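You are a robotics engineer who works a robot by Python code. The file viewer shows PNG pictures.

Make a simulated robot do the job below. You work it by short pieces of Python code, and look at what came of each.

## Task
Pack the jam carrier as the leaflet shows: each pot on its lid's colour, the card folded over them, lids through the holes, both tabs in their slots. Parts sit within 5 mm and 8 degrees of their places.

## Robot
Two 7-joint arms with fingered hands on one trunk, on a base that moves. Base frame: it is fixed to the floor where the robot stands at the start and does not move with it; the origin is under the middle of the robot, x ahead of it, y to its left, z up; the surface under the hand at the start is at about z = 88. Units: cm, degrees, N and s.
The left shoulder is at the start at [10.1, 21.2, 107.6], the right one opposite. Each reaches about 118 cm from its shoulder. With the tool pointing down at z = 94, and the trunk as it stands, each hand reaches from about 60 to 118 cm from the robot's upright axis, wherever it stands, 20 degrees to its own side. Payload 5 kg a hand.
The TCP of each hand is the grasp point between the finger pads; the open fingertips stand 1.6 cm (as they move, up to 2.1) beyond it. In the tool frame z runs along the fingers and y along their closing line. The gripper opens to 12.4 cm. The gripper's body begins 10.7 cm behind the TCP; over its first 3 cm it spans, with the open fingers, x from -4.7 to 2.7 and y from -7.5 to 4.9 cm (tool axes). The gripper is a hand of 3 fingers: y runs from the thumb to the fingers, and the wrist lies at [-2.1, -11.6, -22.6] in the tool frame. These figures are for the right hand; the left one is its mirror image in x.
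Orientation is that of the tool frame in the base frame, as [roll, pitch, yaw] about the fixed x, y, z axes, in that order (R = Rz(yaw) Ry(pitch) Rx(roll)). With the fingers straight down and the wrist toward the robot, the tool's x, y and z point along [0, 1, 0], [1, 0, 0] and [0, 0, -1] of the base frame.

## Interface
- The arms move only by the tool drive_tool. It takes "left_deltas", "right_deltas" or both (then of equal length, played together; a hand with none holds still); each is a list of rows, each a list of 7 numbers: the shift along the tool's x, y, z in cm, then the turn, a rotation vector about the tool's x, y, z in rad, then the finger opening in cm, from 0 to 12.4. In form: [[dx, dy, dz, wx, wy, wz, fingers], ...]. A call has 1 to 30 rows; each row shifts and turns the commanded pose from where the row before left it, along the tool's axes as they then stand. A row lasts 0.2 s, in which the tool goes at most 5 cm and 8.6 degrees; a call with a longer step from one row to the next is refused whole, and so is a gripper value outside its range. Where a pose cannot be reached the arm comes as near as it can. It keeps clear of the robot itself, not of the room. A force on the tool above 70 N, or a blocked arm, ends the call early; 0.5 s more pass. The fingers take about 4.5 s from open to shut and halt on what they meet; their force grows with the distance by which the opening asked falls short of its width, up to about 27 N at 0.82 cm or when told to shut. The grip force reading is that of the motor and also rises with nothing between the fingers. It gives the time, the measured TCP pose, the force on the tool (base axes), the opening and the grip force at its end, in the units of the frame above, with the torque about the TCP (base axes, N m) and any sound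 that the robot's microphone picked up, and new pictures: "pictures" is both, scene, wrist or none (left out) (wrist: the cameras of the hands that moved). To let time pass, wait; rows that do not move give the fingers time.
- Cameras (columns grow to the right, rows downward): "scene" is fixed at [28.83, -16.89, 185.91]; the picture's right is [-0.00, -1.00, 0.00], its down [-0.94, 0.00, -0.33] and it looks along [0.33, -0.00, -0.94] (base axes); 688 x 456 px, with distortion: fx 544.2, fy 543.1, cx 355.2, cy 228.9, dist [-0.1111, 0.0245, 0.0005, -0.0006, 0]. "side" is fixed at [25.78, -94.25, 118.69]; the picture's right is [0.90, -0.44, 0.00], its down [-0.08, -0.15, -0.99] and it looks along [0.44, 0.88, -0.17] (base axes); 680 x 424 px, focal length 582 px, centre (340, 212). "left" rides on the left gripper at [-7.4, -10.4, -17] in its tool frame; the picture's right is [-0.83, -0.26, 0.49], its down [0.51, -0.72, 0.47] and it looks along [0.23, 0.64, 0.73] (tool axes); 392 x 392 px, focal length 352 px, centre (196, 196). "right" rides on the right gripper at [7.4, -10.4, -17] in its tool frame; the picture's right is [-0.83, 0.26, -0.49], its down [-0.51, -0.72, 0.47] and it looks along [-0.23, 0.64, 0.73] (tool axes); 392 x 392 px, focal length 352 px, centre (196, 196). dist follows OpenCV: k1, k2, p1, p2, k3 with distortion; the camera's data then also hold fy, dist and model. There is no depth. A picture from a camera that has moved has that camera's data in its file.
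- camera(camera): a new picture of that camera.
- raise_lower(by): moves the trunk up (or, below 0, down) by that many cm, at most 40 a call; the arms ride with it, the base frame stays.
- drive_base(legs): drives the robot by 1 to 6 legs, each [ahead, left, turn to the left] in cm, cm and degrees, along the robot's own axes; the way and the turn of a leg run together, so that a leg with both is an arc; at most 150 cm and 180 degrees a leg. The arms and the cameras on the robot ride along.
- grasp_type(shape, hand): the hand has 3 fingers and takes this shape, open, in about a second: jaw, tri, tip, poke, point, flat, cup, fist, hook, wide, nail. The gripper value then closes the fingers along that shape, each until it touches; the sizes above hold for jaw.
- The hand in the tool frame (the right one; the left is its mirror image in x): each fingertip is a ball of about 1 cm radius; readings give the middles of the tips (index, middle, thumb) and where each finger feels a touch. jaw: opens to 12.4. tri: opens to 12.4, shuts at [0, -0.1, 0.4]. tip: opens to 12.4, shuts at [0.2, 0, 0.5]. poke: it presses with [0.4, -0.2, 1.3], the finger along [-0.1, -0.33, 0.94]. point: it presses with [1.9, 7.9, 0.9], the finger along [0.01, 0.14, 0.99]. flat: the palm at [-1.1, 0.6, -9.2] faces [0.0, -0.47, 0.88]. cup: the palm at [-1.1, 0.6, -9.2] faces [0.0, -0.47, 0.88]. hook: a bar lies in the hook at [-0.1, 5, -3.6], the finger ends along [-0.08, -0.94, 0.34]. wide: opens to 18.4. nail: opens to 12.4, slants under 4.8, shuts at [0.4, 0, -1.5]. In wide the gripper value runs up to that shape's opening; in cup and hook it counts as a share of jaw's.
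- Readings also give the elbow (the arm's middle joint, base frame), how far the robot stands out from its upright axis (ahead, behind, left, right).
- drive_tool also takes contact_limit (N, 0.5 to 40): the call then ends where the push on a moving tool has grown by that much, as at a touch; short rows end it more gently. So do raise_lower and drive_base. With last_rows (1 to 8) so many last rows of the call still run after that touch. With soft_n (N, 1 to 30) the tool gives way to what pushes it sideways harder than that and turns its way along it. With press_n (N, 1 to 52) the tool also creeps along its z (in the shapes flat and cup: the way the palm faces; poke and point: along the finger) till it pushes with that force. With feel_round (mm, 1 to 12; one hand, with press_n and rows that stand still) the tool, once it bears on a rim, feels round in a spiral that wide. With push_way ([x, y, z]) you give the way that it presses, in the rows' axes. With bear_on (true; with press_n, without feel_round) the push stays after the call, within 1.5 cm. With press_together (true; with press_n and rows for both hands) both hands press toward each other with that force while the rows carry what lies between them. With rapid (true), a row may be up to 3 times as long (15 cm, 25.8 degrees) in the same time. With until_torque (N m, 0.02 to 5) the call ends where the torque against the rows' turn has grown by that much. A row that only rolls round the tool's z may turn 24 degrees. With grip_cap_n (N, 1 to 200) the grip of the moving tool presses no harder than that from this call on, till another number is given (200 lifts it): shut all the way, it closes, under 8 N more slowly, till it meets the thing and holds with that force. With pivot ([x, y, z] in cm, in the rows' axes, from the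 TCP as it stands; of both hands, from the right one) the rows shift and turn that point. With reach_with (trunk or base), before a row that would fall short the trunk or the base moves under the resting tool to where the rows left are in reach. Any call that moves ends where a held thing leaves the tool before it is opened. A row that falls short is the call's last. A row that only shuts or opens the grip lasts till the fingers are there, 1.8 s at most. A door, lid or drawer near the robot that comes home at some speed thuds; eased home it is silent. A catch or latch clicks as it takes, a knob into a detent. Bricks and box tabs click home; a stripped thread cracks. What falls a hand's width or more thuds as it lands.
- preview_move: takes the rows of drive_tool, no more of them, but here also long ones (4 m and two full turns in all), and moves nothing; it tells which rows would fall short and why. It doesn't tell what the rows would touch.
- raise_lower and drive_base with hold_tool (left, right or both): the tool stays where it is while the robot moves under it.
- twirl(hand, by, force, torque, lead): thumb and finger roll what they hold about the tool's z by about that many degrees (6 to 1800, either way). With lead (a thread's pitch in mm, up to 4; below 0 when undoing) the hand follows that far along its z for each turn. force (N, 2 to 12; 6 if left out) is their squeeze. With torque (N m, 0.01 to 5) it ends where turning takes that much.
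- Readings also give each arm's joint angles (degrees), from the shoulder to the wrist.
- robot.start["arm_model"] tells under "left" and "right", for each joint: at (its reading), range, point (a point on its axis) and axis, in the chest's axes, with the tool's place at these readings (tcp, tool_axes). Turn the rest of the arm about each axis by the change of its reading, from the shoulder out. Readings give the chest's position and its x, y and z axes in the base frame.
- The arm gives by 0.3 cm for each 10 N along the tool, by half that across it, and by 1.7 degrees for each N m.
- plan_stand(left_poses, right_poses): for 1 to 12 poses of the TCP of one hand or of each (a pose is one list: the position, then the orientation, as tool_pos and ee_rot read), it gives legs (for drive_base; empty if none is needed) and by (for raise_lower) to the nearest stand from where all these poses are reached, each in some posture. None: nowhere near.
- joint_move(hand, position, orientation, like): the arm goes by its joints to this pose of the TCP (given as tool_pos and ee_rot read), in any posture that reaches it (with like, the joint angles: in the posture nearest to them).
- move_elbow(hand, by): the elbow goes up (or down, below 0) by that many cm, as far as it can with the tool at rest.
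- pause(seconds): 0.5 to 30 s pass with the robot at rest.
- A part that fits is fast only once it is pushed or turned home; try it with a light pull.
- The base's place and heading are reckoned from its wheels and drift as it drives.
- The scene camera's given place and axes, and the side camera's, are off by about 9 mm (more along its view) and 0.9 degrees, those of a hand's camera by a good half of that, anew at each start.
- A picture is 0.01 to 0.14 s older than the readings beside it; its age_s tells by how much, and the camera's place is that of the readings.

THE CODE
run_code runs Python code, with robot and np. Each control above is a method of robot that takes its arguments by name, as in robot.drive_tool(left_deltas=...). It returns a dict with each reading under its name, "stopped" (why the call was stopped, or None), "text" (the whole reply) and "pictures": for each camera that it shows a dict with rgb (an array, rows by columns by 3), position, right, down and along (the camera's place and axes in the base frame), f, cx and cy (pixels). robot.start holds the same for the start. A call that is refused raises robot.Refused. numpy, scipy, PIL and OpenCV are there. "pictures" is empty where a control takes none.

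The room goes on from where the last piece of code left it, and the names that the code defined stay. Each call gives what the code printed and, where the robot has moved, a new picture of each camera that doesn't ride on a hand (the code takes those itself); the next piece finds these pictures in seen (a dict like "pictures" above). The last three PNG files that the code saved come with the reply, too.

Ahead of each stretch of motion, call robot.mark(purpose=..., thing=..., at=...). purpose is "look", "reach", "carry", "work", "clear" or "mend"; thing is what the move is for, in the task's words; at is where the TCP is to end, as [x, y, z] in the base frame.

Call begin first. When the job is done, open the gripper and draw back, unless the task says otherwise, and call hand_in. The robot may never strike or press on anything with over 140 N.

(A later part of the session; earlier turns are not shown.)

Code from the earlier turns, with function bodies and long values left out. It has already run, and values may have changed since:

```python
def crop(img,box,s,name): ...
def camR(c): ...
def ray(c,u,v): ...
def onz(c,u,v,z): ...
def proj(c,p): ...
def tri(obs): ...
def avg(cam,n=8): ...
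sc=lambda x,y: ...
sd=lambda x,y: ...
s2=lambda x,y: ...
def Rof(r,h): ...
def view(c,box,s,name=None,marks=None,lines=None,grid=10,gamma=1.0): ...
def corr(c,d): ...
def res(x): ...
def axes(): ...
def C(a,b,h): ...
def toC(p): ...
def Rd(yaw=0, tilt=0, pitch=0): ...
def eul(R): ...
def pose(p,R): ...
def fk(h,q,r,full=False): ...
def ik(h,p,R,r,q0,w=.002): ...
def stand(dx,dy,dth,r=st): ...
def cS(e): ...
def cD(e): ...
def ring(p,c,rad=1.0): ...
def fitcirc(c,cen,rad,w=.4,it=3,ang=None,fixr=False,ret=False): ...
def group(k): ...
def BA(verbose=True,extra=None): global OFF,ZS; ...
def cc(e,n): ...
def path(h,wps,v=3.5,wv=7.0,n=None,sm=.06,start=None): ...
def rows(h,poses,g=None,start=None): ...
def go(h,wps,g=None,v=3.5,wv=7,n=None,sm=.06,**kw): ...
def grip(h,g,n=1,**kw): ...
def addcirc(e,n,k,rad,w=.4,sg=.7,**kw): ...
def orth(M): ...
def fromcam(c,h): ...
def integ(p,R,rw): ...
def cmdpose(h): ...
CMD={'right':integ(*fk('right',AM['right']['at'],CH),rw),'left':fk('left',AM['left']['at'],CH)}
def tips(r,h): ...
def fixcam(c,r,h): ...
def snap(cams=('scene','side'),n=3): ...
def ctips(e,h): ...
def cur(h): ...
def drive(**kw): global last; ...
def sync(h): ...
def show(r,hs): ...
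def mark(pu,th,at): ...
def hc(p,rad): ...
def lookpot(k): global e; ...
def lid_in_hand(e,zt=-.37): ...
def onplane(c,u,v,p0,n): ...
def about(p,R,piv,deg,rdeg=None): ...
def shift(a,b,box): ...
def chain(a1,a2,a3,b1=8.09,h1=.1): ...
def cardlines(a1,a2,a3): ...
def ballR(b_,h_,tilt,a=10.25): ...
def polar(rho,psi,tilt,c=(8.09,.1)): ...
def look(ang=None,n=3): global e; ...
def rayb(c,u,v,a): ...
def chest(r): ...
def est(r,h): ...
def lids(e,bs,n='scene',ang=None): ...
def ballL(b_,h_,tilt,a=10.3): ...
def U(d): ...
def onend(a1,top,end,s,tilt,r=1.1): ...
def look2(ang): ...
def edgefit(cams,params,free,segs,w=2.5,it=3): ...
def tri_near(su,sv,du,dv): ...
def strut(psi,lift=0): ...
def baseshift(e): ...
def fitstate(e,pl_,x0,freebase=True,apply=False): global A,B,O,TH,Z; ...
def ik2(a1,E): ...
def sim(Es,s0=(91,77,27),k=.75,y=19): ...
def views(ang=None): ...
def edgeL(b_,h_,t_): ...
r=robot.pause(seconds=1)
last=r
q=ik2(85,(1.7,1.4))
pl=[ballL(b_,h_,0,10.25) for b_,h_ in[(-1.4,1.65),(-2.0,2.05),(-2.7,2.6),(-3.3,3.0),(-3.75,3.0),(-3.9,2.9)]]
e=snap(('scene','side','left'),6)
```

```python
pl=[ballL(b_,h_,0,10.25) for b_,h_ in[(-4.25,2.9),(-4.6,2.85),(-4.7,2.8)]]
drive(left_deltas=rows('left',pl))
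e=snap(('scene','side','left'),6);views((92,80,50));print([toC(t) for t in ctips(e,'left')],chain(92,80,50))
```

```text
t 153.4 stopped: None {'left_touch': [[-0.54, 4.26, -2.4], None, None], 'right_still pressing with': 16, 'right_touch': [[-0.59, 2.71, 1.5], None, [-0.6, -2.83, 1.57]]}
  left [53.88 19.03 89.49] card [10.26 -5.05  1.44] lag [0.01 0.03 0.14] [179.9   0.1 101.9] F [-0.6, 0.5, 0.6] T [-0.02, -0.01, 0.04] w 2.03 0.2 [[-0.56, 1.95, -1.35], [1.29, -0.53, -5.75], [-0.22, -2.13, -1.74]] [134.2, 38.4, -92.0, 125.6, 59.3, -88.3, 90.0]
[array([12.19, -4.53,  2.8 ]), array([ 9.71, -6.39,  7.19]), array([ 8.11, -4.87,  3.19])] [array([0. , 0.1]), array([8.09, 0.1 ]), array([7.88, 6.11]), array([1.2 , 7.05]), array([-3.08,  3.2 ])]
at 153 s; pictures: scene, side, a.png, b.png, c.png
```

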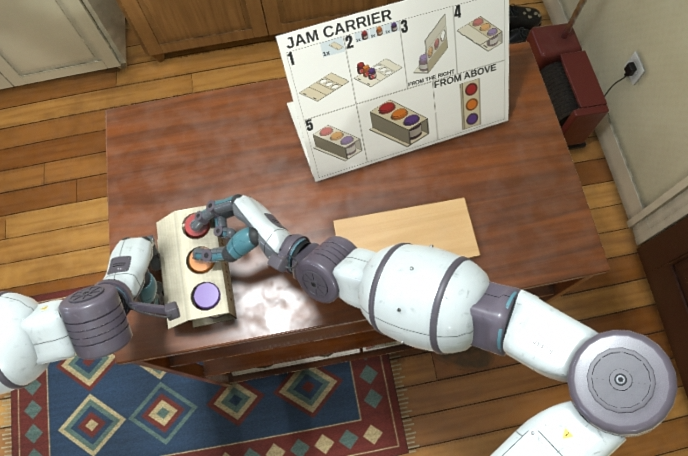

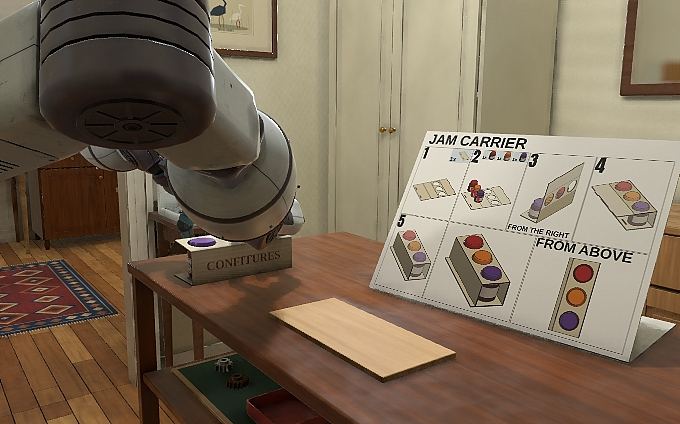

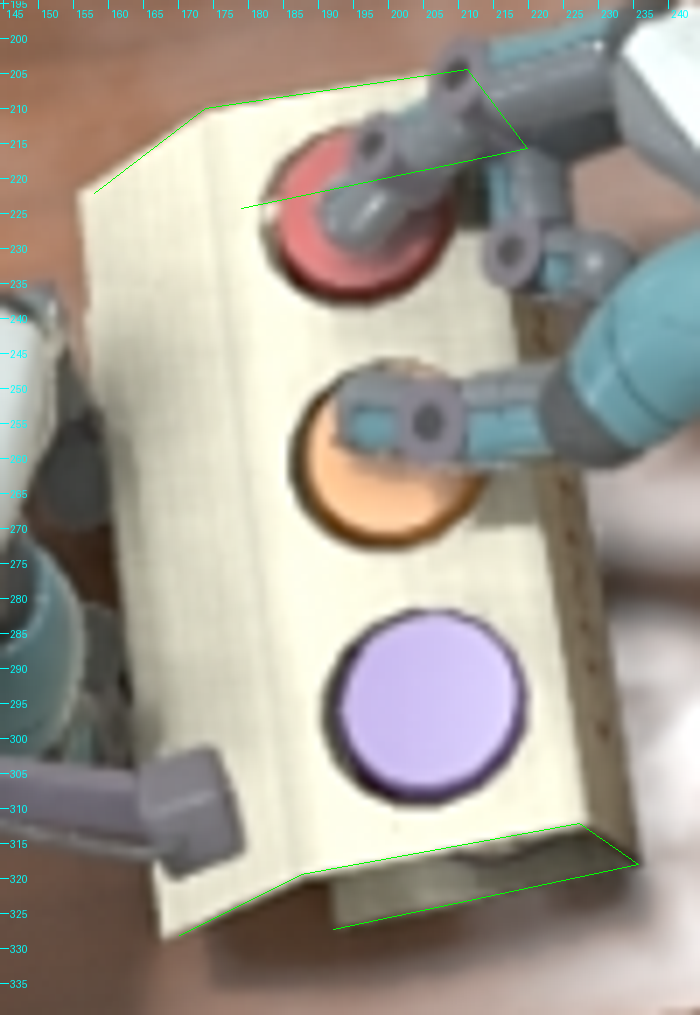

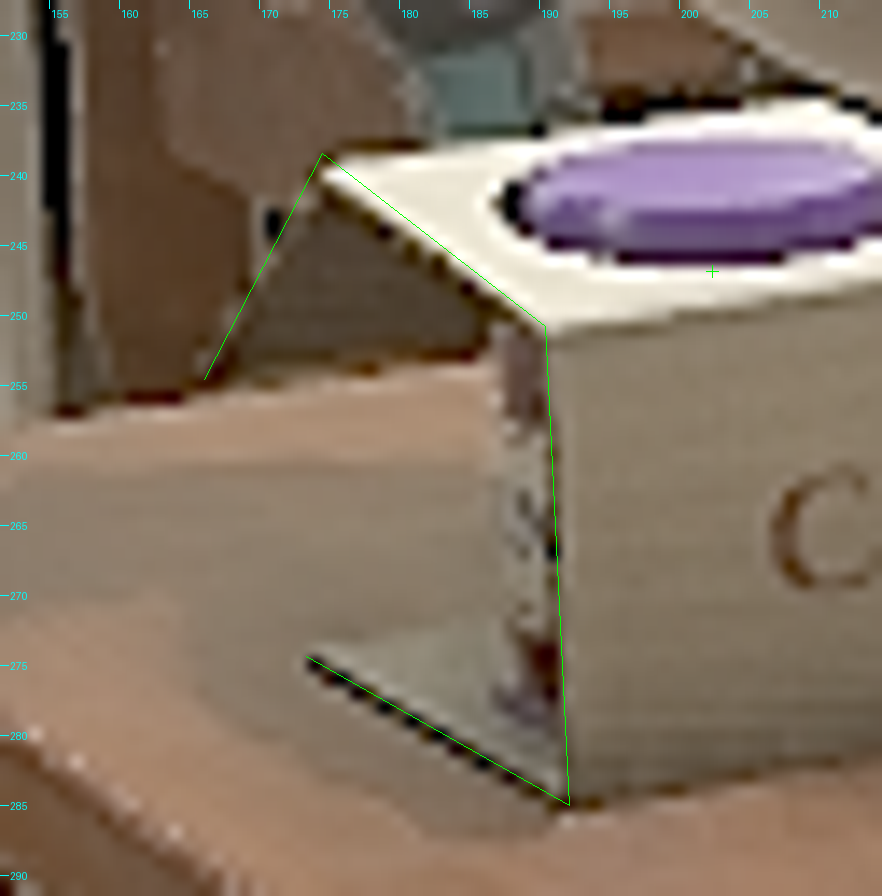

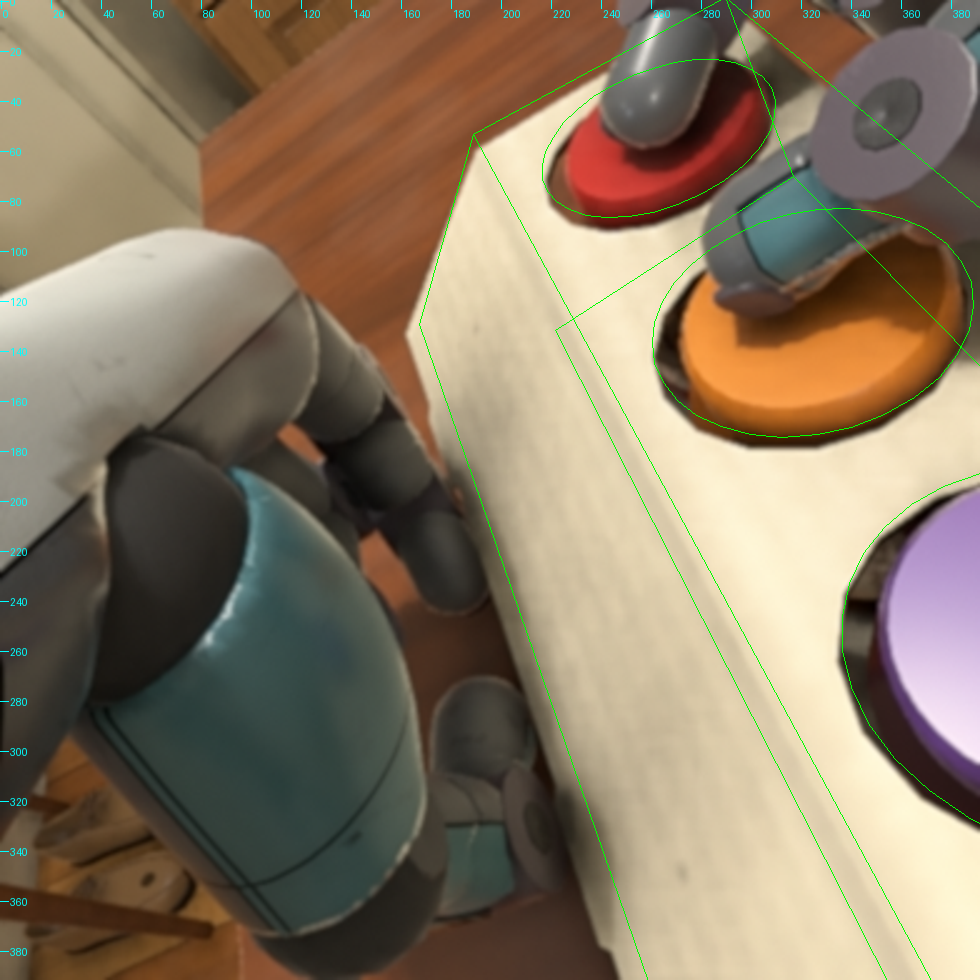

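```python
mark('work','card: fold the end panel in, over the base',ballL(-.2,1.3,-22)[0])
pl=[ballL(b_,h_,t_,10.2) for b_,h_,t_ in[(-4.45,2.7,0),(-4.0,2.35,0),(-3.4,1.9,-5),(-2.8,1.55,-12),(-2.3,1.35,-18),(-1.9,1.25,-22),(-1.6,1.22,-23)]]
drive(left_deltas=rows('left',pl),contact_limit=8)
e=snap(('scene','side','left'),6);q=ik2(85,(-.7,1.55));views(q);print(q,[toC(t) for t in ctips(e,'left')])
```

```text
resync left [ 0.01 -0.05  0.13]
t 155.8 stopped: None {'left_touch': [[-0.71, 4.27, -1.88], None, [-1.31, -2.17, -1.55]], 'right_still pressing with': 16, 'right_touch': [[-0.57, 2.69, 1.47], None, [-0.57, -3.0, 1.56]]}
  left [54.58 15.42 87.67] card [10.2  -1.38 -0.38] lag [-0.01  0.05 -0.13] [180.   23.2 102.4] F [-1.2, 2.8, -1.3] T [-0.07, -0.03, 0.06] w 2.03 0.1 [[-0.48, 1.98, -1.6], [1.29, -0.53, -5.75], [-0.22, -2.1, -1.58]] [124.0, 45.0, -87.1, 128.5, 51.4, -70.7, 99.8]
[85.   89.93 68.3 ] [array([12.19, -1.62,  1.31]), array([ 9.65, -4.86,  4.43]), array([ 8.11, -1.82,  1.18])]
at 156 s; pictures: scene, side, a.png, b.png, c.png
```

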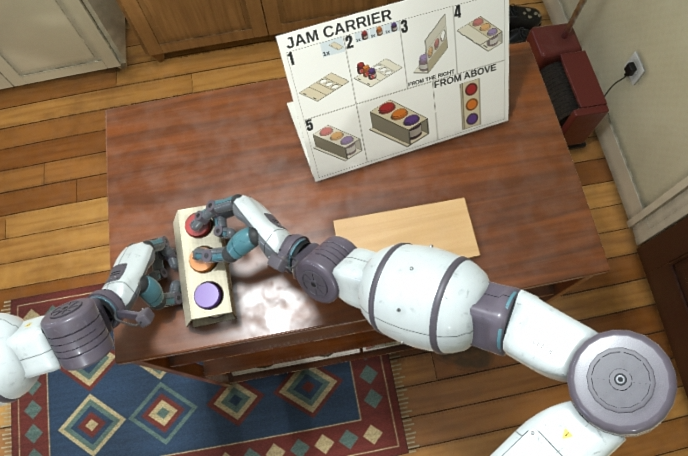

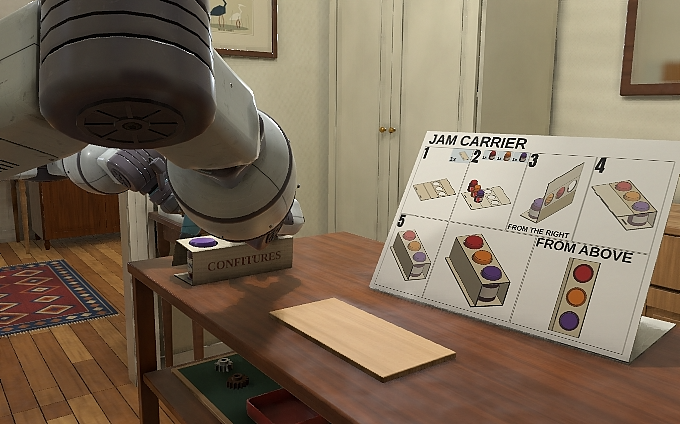

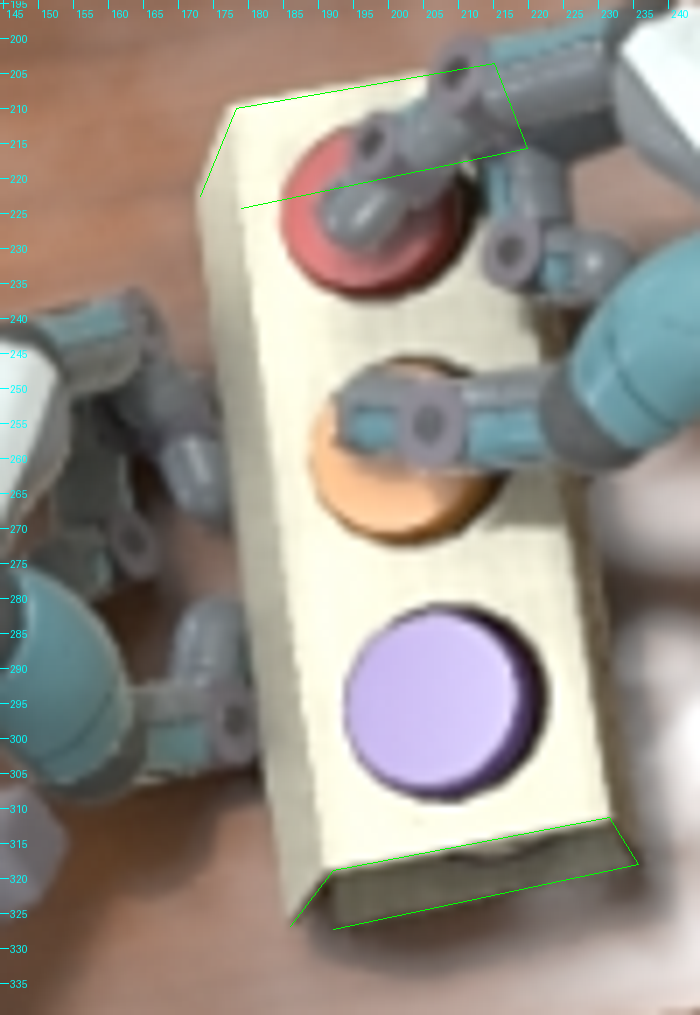

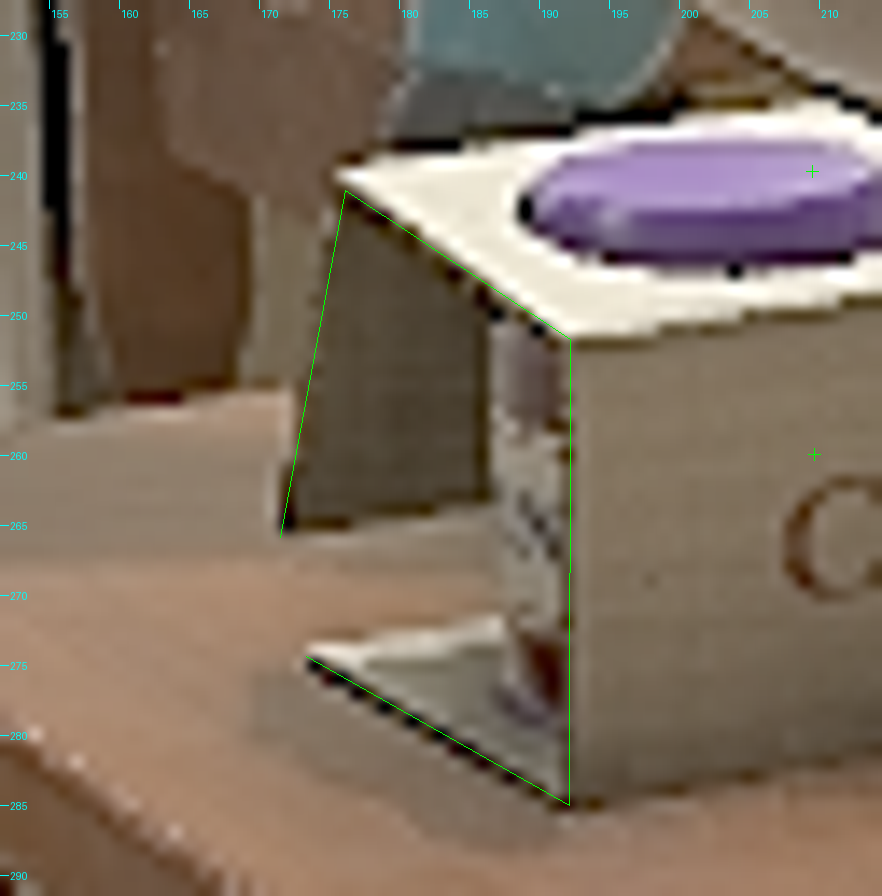

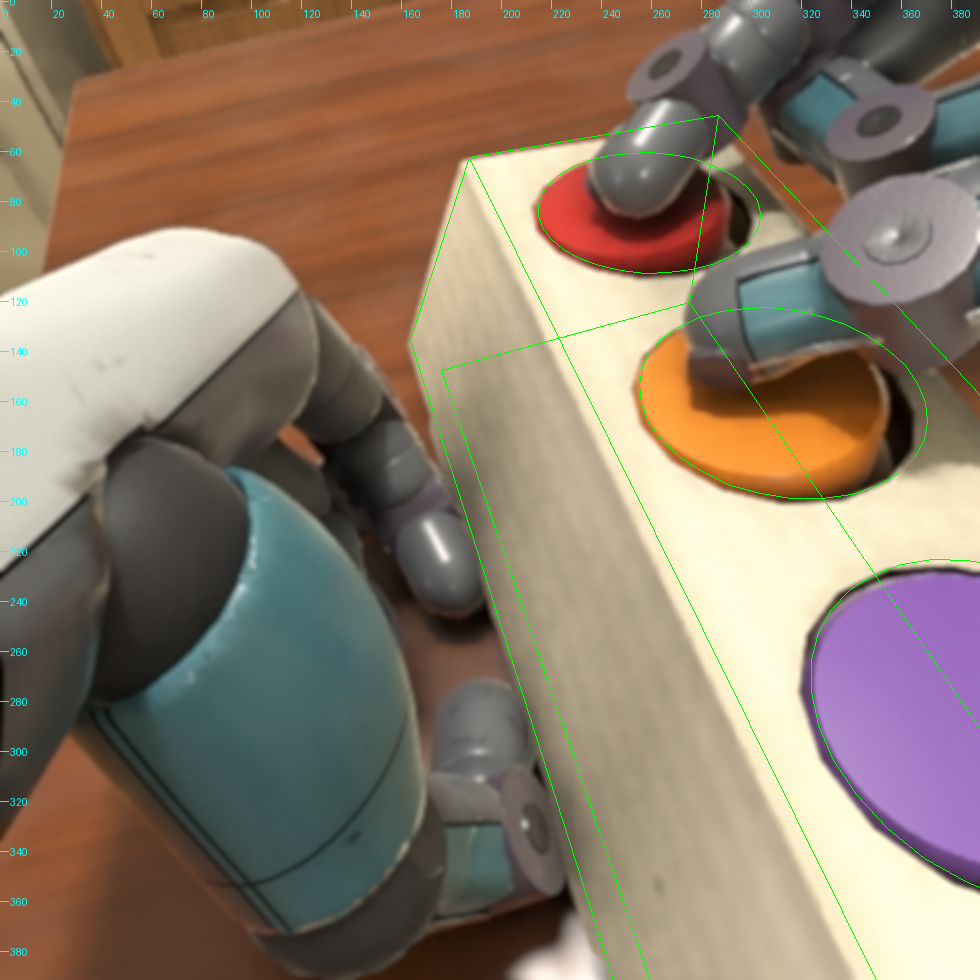

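```python
pl=[ballL(b_,h_,t_,10.2) for b_,h_,t_ in[(-1.3,1.22,-23),(-.9,1.22,-22),(-.5,1.27,-20),(-.2,1.36,-17),(-.05,1.42,-15)]]
drive(left_deltas=rows('left',pl),contact_limit=5)
e=snap(('scene','side','left'),6);q=ik2(85,(.85,1.4));views(q);print(q,[toC(t) for t in ctips(e,'left')])
```

```text
resync left [-0.06  0.   -0.01]
t 157.3 stopped: None {'left_touch': [[-0.8, 4.2, -2.18], None, [-1.28, -2.08, -1.94]], 'right_still pressing with': 16, 'right_touch': [[-0.51, 2.72, 1.5], None, [-0.55, -2.98, 1.43]]}
  left [54.93 14.1  87.91] card [10.27 -0.02 -0.14] lag [ 0.06 -0.    0.01] [179.9  15.5 102.3] F [-0.9, 1.9, -0.3] T [-0.01, -0.07, 0.04] w 1.92 0.0 [[-0.5, 1.98, -1.37], [1.29, -0.53, -5.75], [-0.29, -2.11, -1.73]] [127.6, 39.5, -89.0, 126.4, 53.6, -77.9, 98.4]
[85.   86.82 87.33] [array([12.22,  0.06,  1.31]), array([ 9.69, -2.82,  5.05]), array([ 8.13, -0.22,  1.59])]
at 157 s; pictures: scene, side, a.png, b.png, c.png
```

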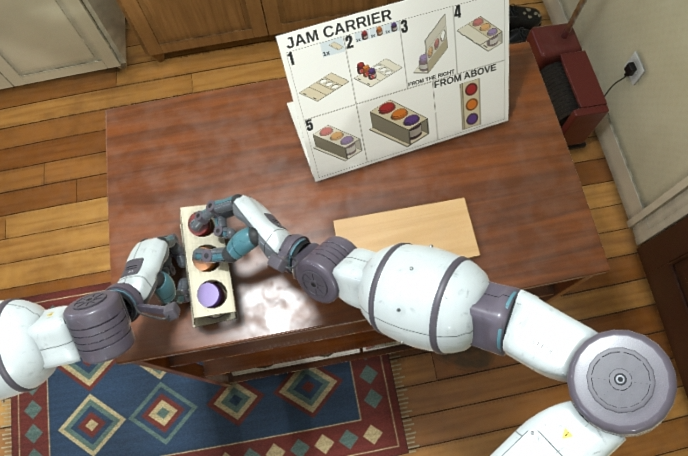

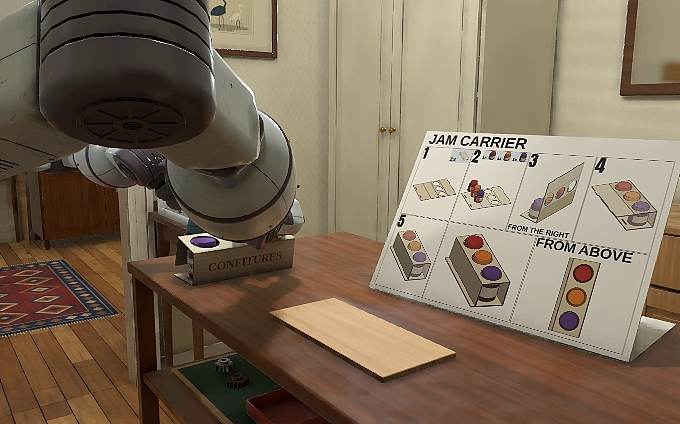

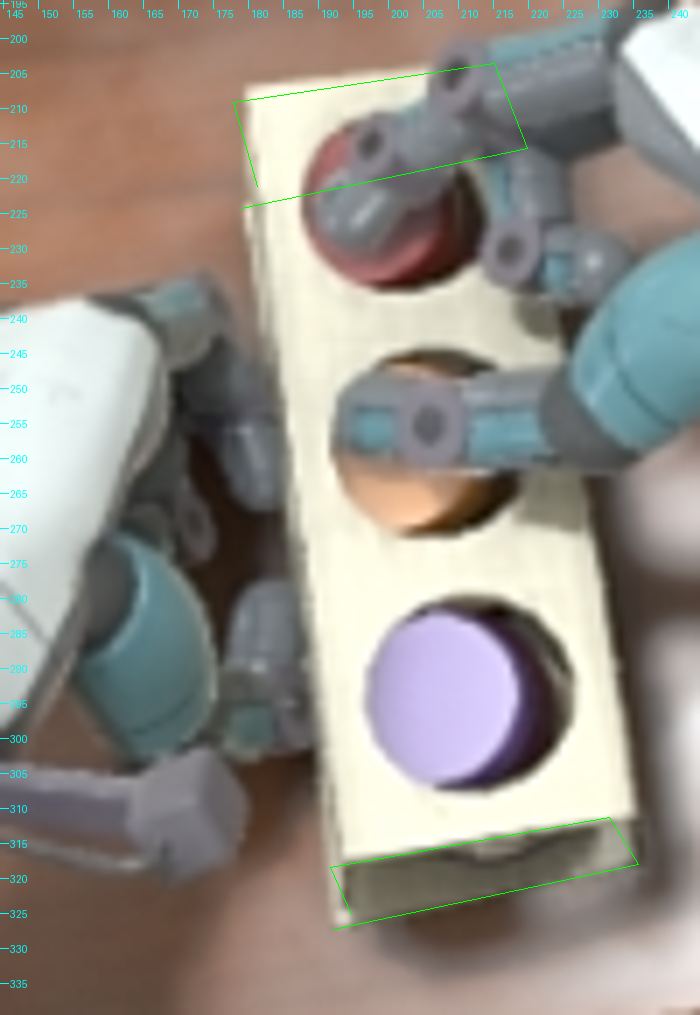

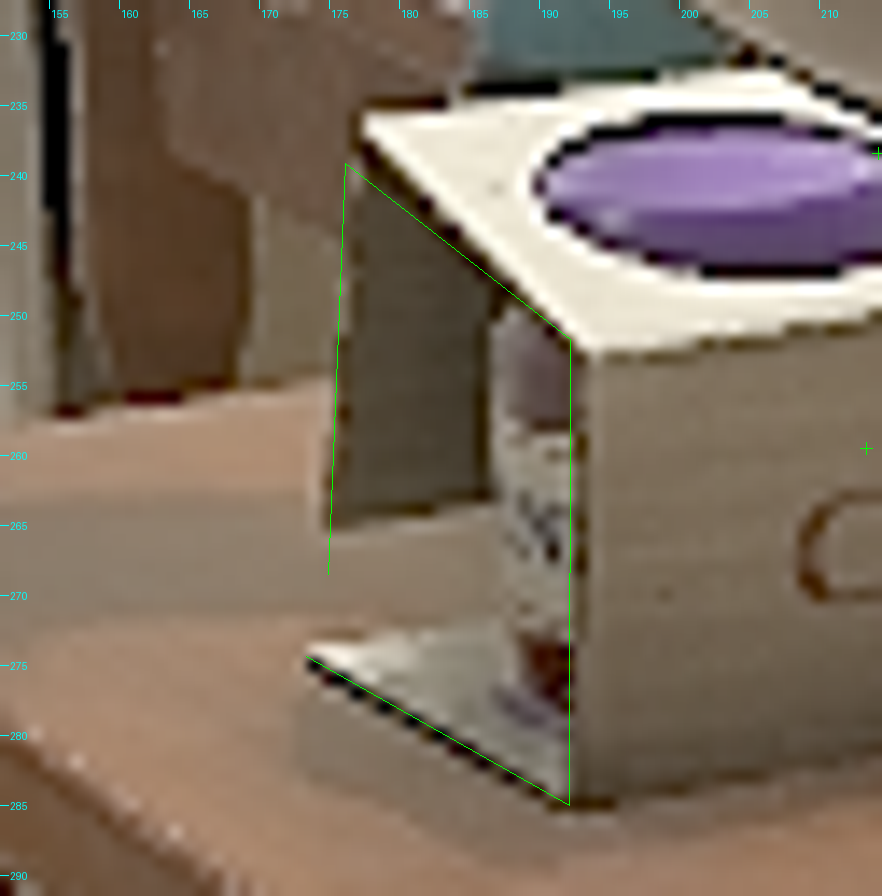

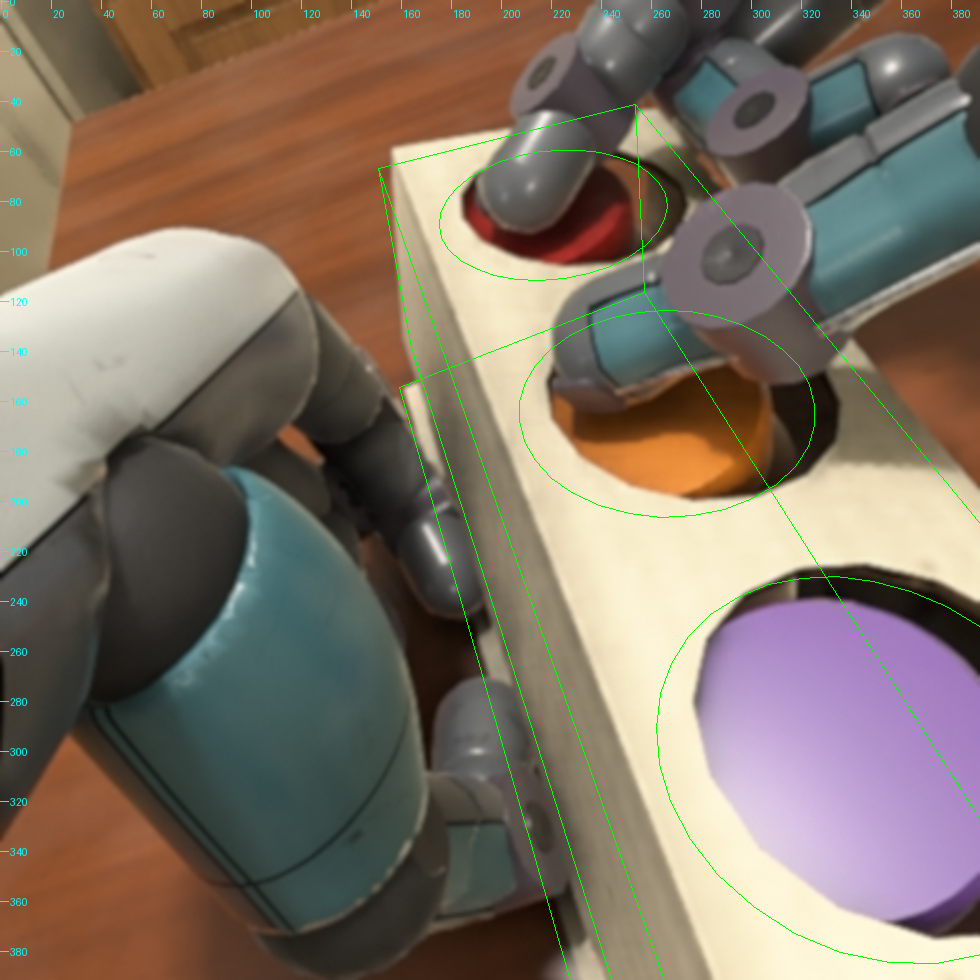

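```python
ang=fitstate(e,[('scene',0,3,(193.3,317)),('scene',0,2,(235.5,311)),('scene',20.4,3,(179.5,207)),
('side',0,4,(174.6,265.3)),('side',0,3,(176.8,235.8)),('side',0,2,(193.3,252.8)),('side',0,1,(192,285.5)),('side',0,0,(173.5,274.2)),('left',20.4,3,(156.3,59.1))],[80,87,88],freebase=False)
p,R=est(last,'right');print([toC(t) for t in tips(last,'right')],[toC(p+R@np.array(t)) for t in last['right_touch'] if t is not None]);show(last,['right'])
pc,Rc,_=cmdpose('right');print(toC(pc),eul(Rc),_)
print(np.array(chain(*ang))[2]+5.92*U(ang[0]+ang[1]))
e2=snap(('right','left'),6)
view(cc(e2,'right'),(120,180,332,392),4.5,'a.png',None,None,grid=20,gamma=.8)
view(cc(e2,'left'),(140,20,360,240),4.5,'b.png',None,cardlines(*ang),grid=20,gamma=.8)
```

```text
base [-0. -0. -0.] angles [80.62 86.13 87.98] [ 80.62 166.74 254.72] pts [[9.07, 6.03], [2.5, 7.58], [0.98, 2.03]] res [ 0.9  0.4 -1.8 -0.7  0.3  0.8  0.6 -0.5  0.8  1.1  0.6 -0.8  0.6  0.  -0.3 -0.6 -0.5 -1.7]
[array([16.23,  4.73,  8.02]), array([13.  , 10.95,  9.17]), array([10.83,  4.8 ,  8.04])] [array([16.34,  4.12,  7.02]), array([10.64,  4.  ,  7.06])]
t 157.3 stopped: None {'left_touch': [[-0.8, 4.2, -2.18], None, [-1.28, -2.08, -1.94]], 'right_still pressing with': 16, 'right_touch': [[-0.51, 2.72, 1.5], None, [-0.55, -2.98, 1.43]]}
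  right [59.26  9.68 96.15] card [13.59  5.21  8.1 ] lag [ 0.01 -0.04  0.76] [-178.8  -67.    98.9] F [1.0, -1.8, 16.1] T [0.16, 0.26, -0.01] w 3.48 0.1 [[0.17, 2.63, 0.54], [-1.26, -0.4, -5.72], [0.05, -2.77, 0.32]] [-16.3, 122.5, 38.5, 123.4, 128.3, 8.6, 46.0]
[13.55  5.2   7.46] [np.float64(-178.76872060377192), np.float64(-66.51938504083965), np.float64(98.90296520341636)] 0.09426824644297227
[3.31 7.39]
at 157 s; pictures: scene, side, a.png, b.png
```

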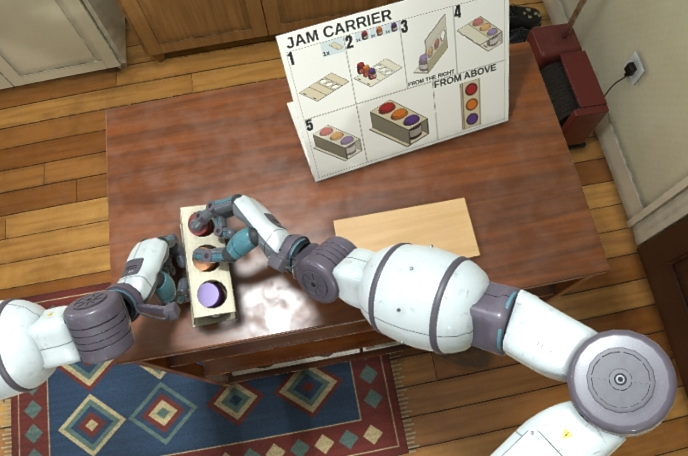

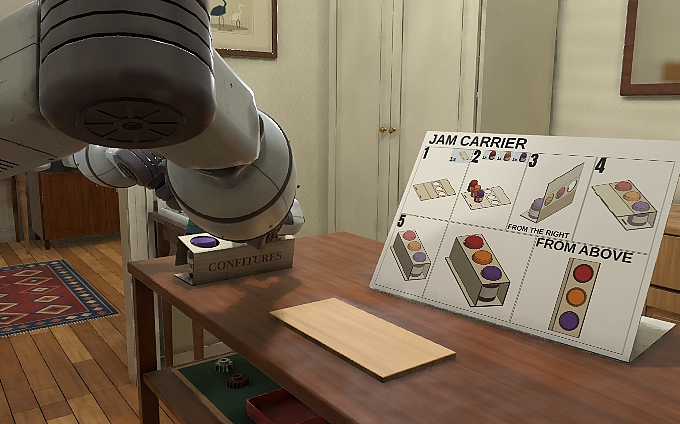

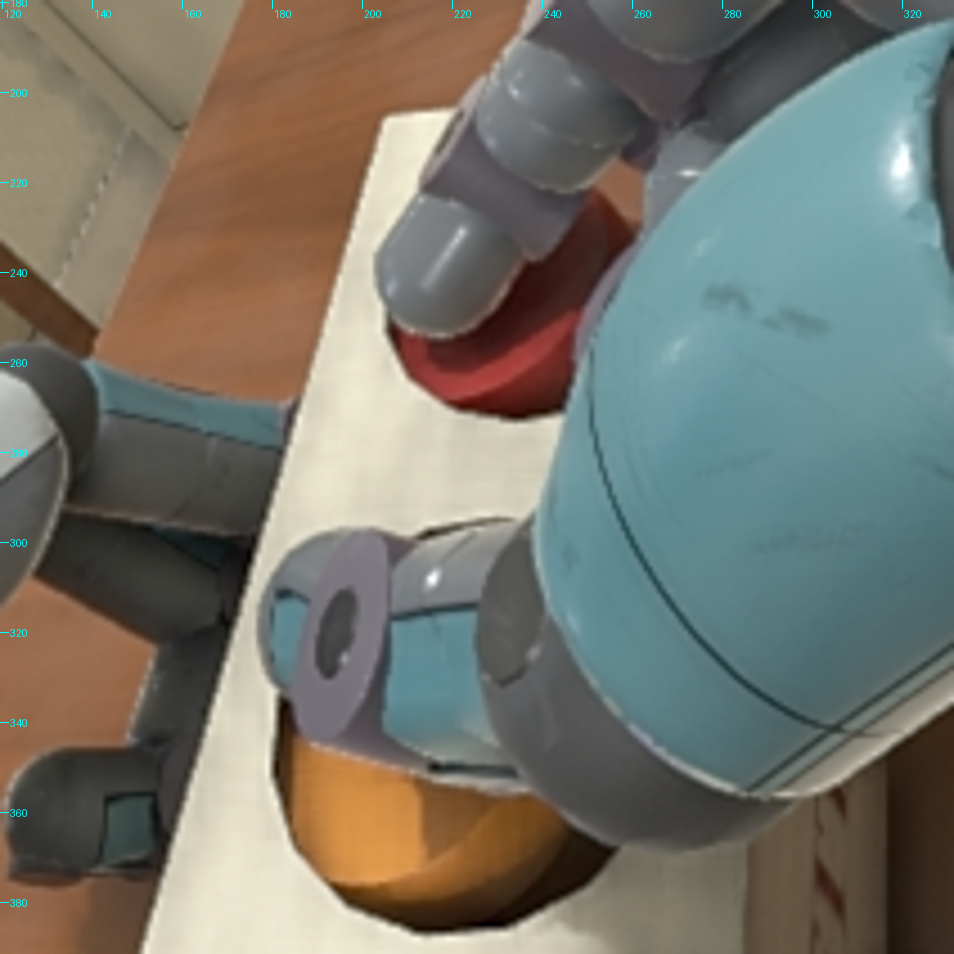

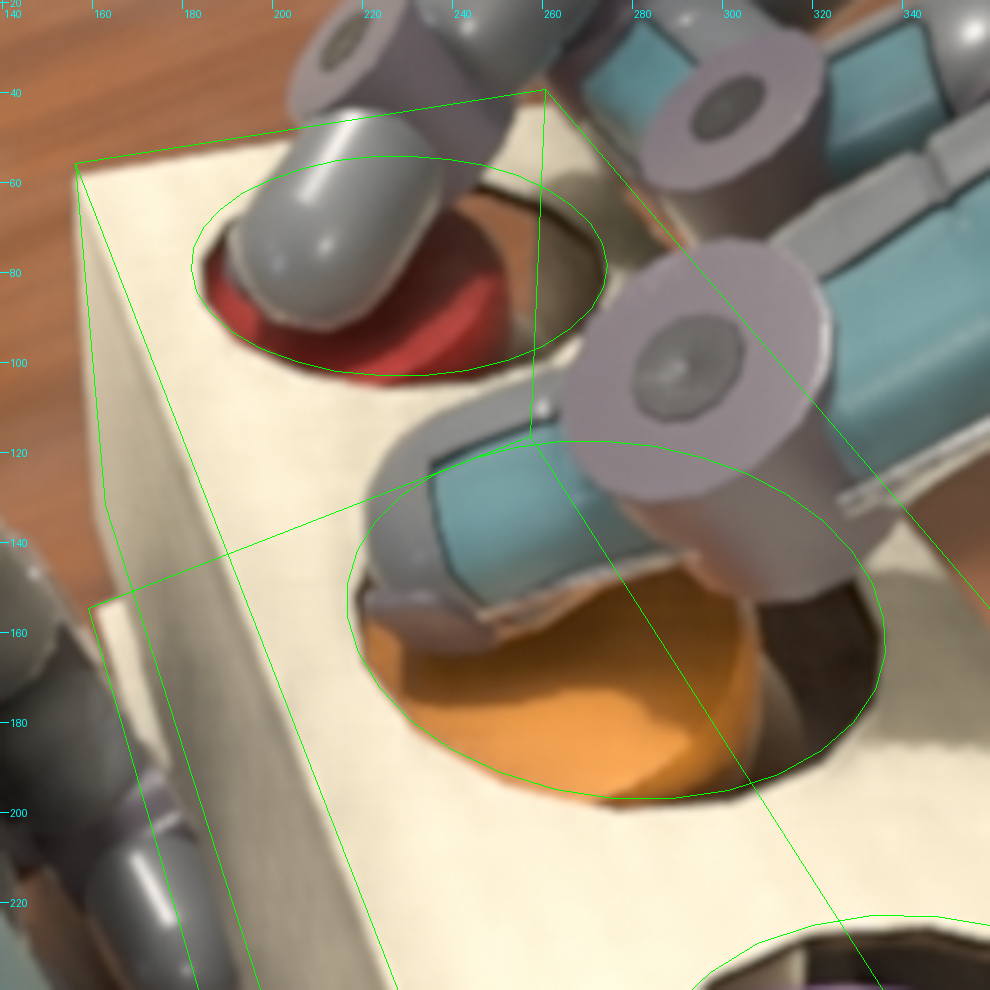

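```python
CMD['right']=(pc,Rc)
mark('mend','card: holes back over the lids',C(13.55,3.75,8.28))
pr=[(C(13.55,b_,h_),Rc) for b_,h_ in[(5.2,7.9),(5.1,8.25),(4.8,8.28),(4.5,8.28),(4.2,8.28),(3.95,8.28),(3.8,8.28)]]
drive(right_deltas=rows('right',pr));show(last,['left'])
e=snap(('scene','side','left'),6);q=ik2(90,(.95,2.0));views(q);print(q,[toC(t) for t in ctips(e,'left')])
```

```text
t 159.3 stopped: None {'left_touch': [[-0.81, 4.1, -2.08], None, [-1.28, -2.07, -1.89]], 'right_touch': [None, None, [-0.67, -3.12, 1.59]]}
  right [58.97 10.99 96.61] card [13.58  3.87  8.56] lag [ 0.04 -0.06  0.28] [-177.9  -66.7   98.2] F [0.6, -3.3, 3.0] T [-0.02, 0.08, 0.07] w 3.22 0.1 [[0.09, 2.69, 0.54], [-1.26, -0.4, -5.72], [-0.15, -2.85, 0.4]] [-14.3, 125.3, 36.5, 123.9, 130.4, 10.5, 46.2]
t 159.3 stopped: None {'left_touch': [[-0.81, 4.1, -2.08], None, [-1.28, -2.07, -1.89]], 'right_touch': [None, None, [-0.67, -3.12, 1.59]]}
  left [54.91 14.07 87.87] card [10.24  0.01 -0.18] lag [ 0.03 -0.04 -0.02] [180.   15.3 102.2] F [-1.0, 2.9, -1.7] T [-0.05, -0.02, 0.07] w 2.06 0.0 [[-0.45, 2.05, -1.42], [1.29, -0.53, -5.75], [-0.28, -2.09, -1.72]] [127.6, 39.4, -89.1, 126.4, 53.7, -78.0, 98.3]
[90.   76.2  97.96] [array([12.29,  0.02,  1.33]), array([ 9.7 , -2.79,  5.04]), array([ 8.15, -0.21,  1.57])]
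at 159 s; pictures: scene, side, a.png, b.png, c.png
```

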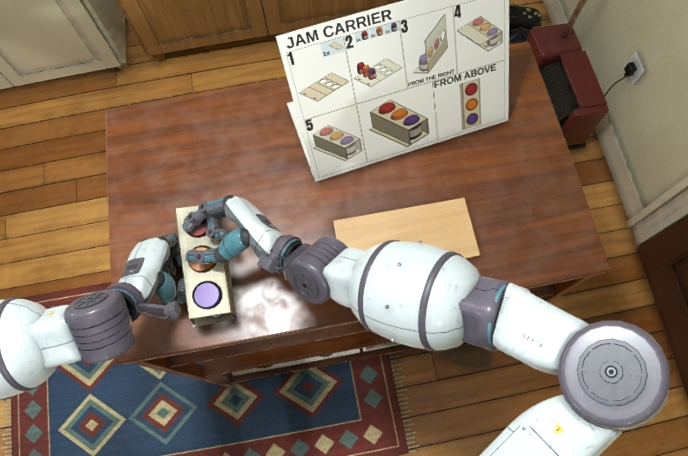

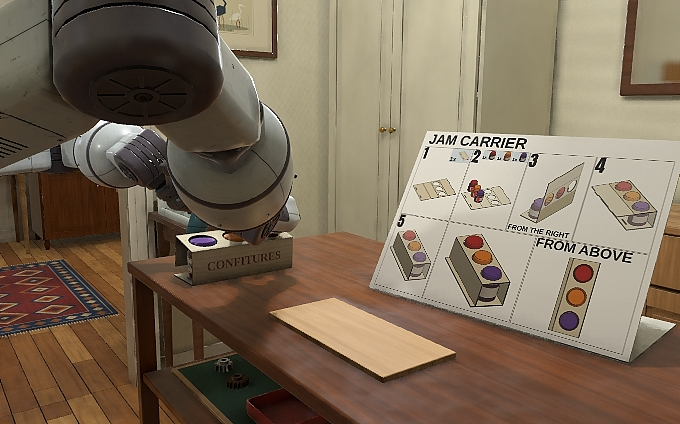

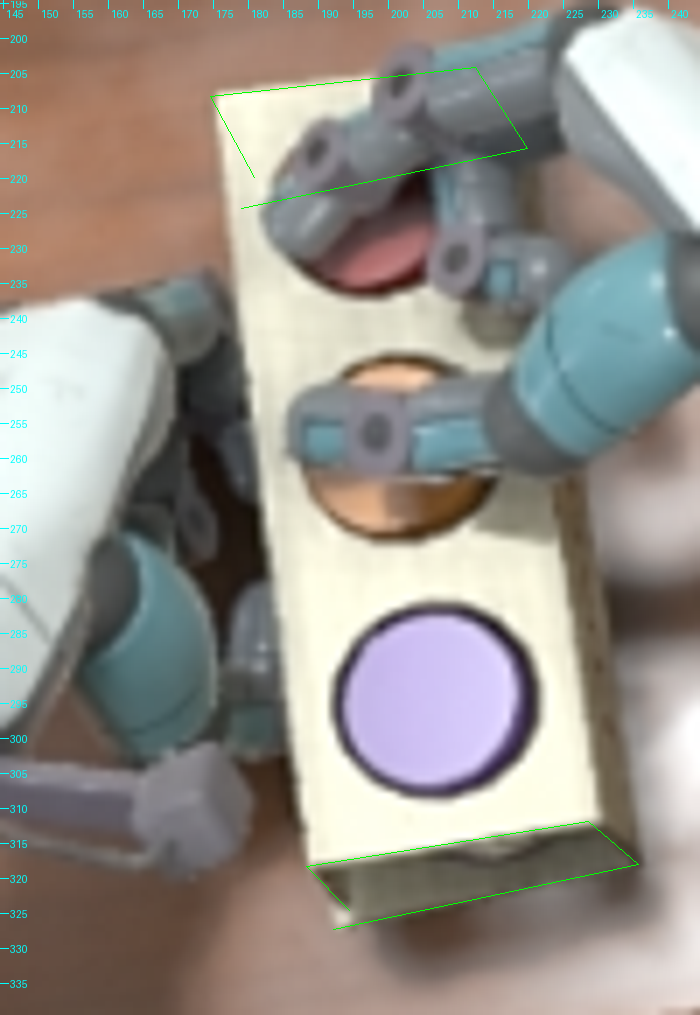

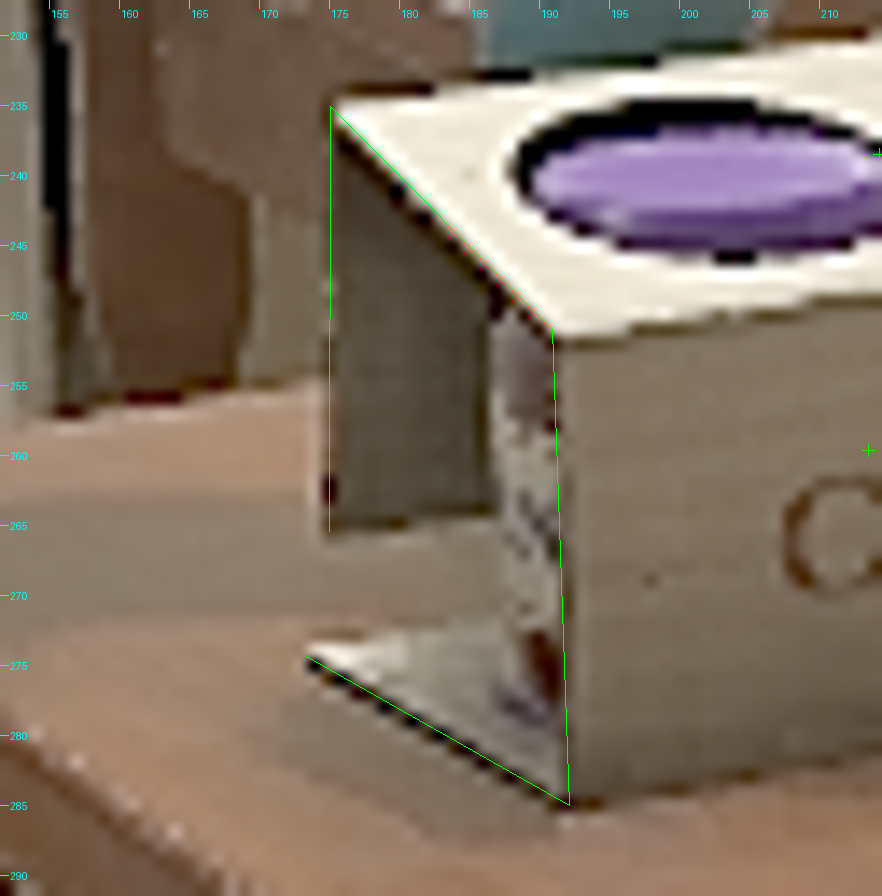

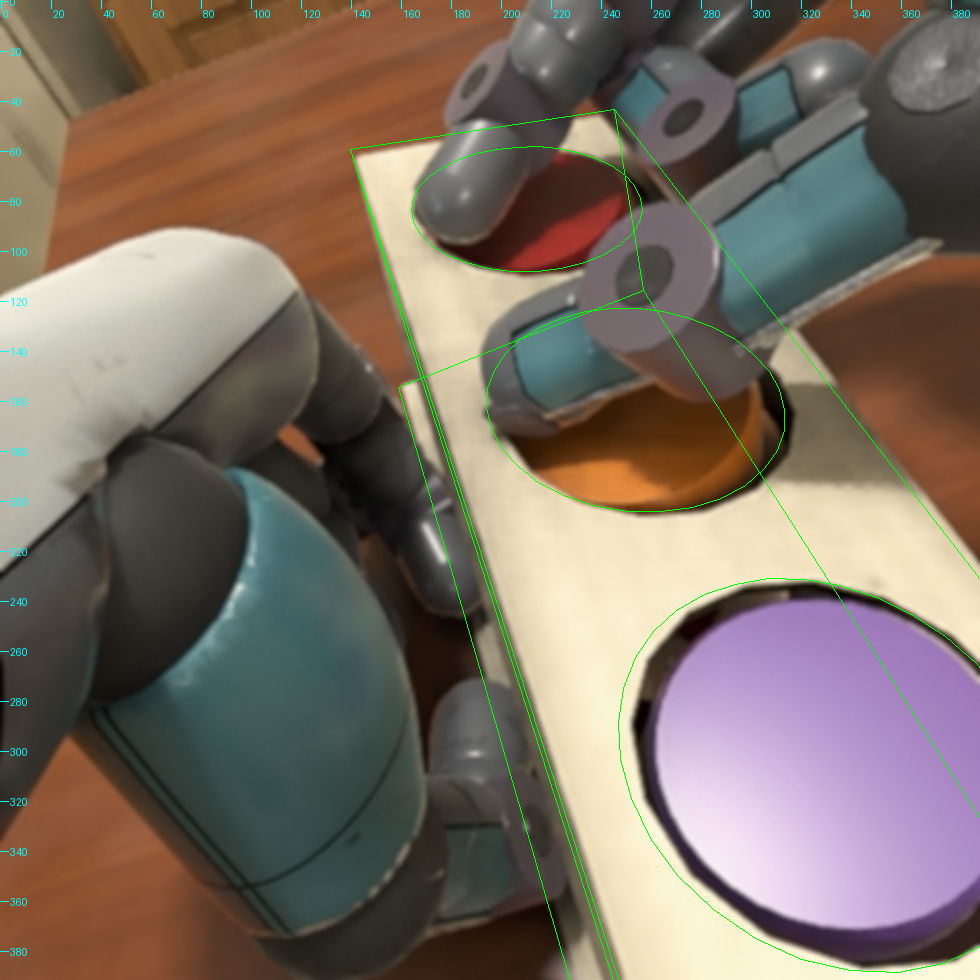

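```python
mark('work','card: top down round the lids',ballR(2.8,8.1,50,13.45)[0])
pr=[ballR(b_,h_,t_,13.5) for b_,h_,t_ in[(3.35,8.05,66),(3.25,7.95,63),(3.1,7.95,59),(2.95,7.97,55),(2.82,7.98,52),(2.75,7.98,50)]]
rw=rows('right',pr);pv=robot.preview_move(right_deltas=rw)['text'];print(pv);assert 'every row' in pv
drive(right_deltas=rw,contact_limit=8);show(last,['left'])
e=snap(('scene','side','left'),6);q=ik2(88,(.95,1.0));views(q);print(q,[toC(t) for t in ctips(e,'left')],[toC(t) for t in tips(last,'right')])
```

```text
every row is in reach
right fingertips at the last pose, as now bent (base frame): [[61.3, 12.7, 96.1], [59.4, 6.6, 99.0], [56.0, 11.4, 96.0]]
  resync right [ 0.02 -0.1  -0.12]
t 161.0 stopped: None {'left_touch': [[-1.31, 1.99, -1.17], None, [-1.32, -2.12, -1.36]], 'right_touch': [[-0.52, 2.55, 1.5], None, [-0.82, -3.18, 1.28]]}
  right [58.69 11.82 96.43] card [13.48  2.99  8.38] lag [-0.02  0.1   0.12] [-179.8  -50.4  101.6] F [-0.1, 0.1, 2.3] T [-0.02, 0.06, -0.04] w 3.58 0.1 [[0.12, 2.57, 0.5], [-1.26, -0.4, -5.72], [0.01, -2.63, 0.34]] [0.1, 141.2, 23.0, 124.0, 136.8, 9.8, 44.2]
t 161.0 stopped: None {'left_touch': [[-1.31, 1.99, -1.17], None, [-1.32, -2.12, -1.36]], 'right_touch': [[-0.52, 2.55, 1.5], None, [-0.82, -3.18, 1.28]]}
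  left [54.91 14.11 87.92] card [10.25 -0.03 -0.13] lag [ 0.03 -0.    0.03] [180.   15.3 102.2] F [-0.1, 3.0, -1.1] T [-0.09, -0.04, 0.02] w 2.0 0.1 [[-0.49, 1.98, -1.42], [1.29, -0.53, -5.75], [-0.25, -2.05, -1.61]] [127.7, 39.4, -89.1, 126.3, 53.8, -78.0, 98.2]
[88.   86.82 88.92] [array([12.22,  0.01,  1.36]), array([ 9.7 , -2.84,  5.07]), array([ 8.19, -0.25,  1.48])] [array([16.05,  2.54,  8.15]), array([13.06,  8.2 , 11.06]), array([10.85,  2.72,  8.18])]
at 161 s; pictures: scene, side, a.png, b.png, c.png
```

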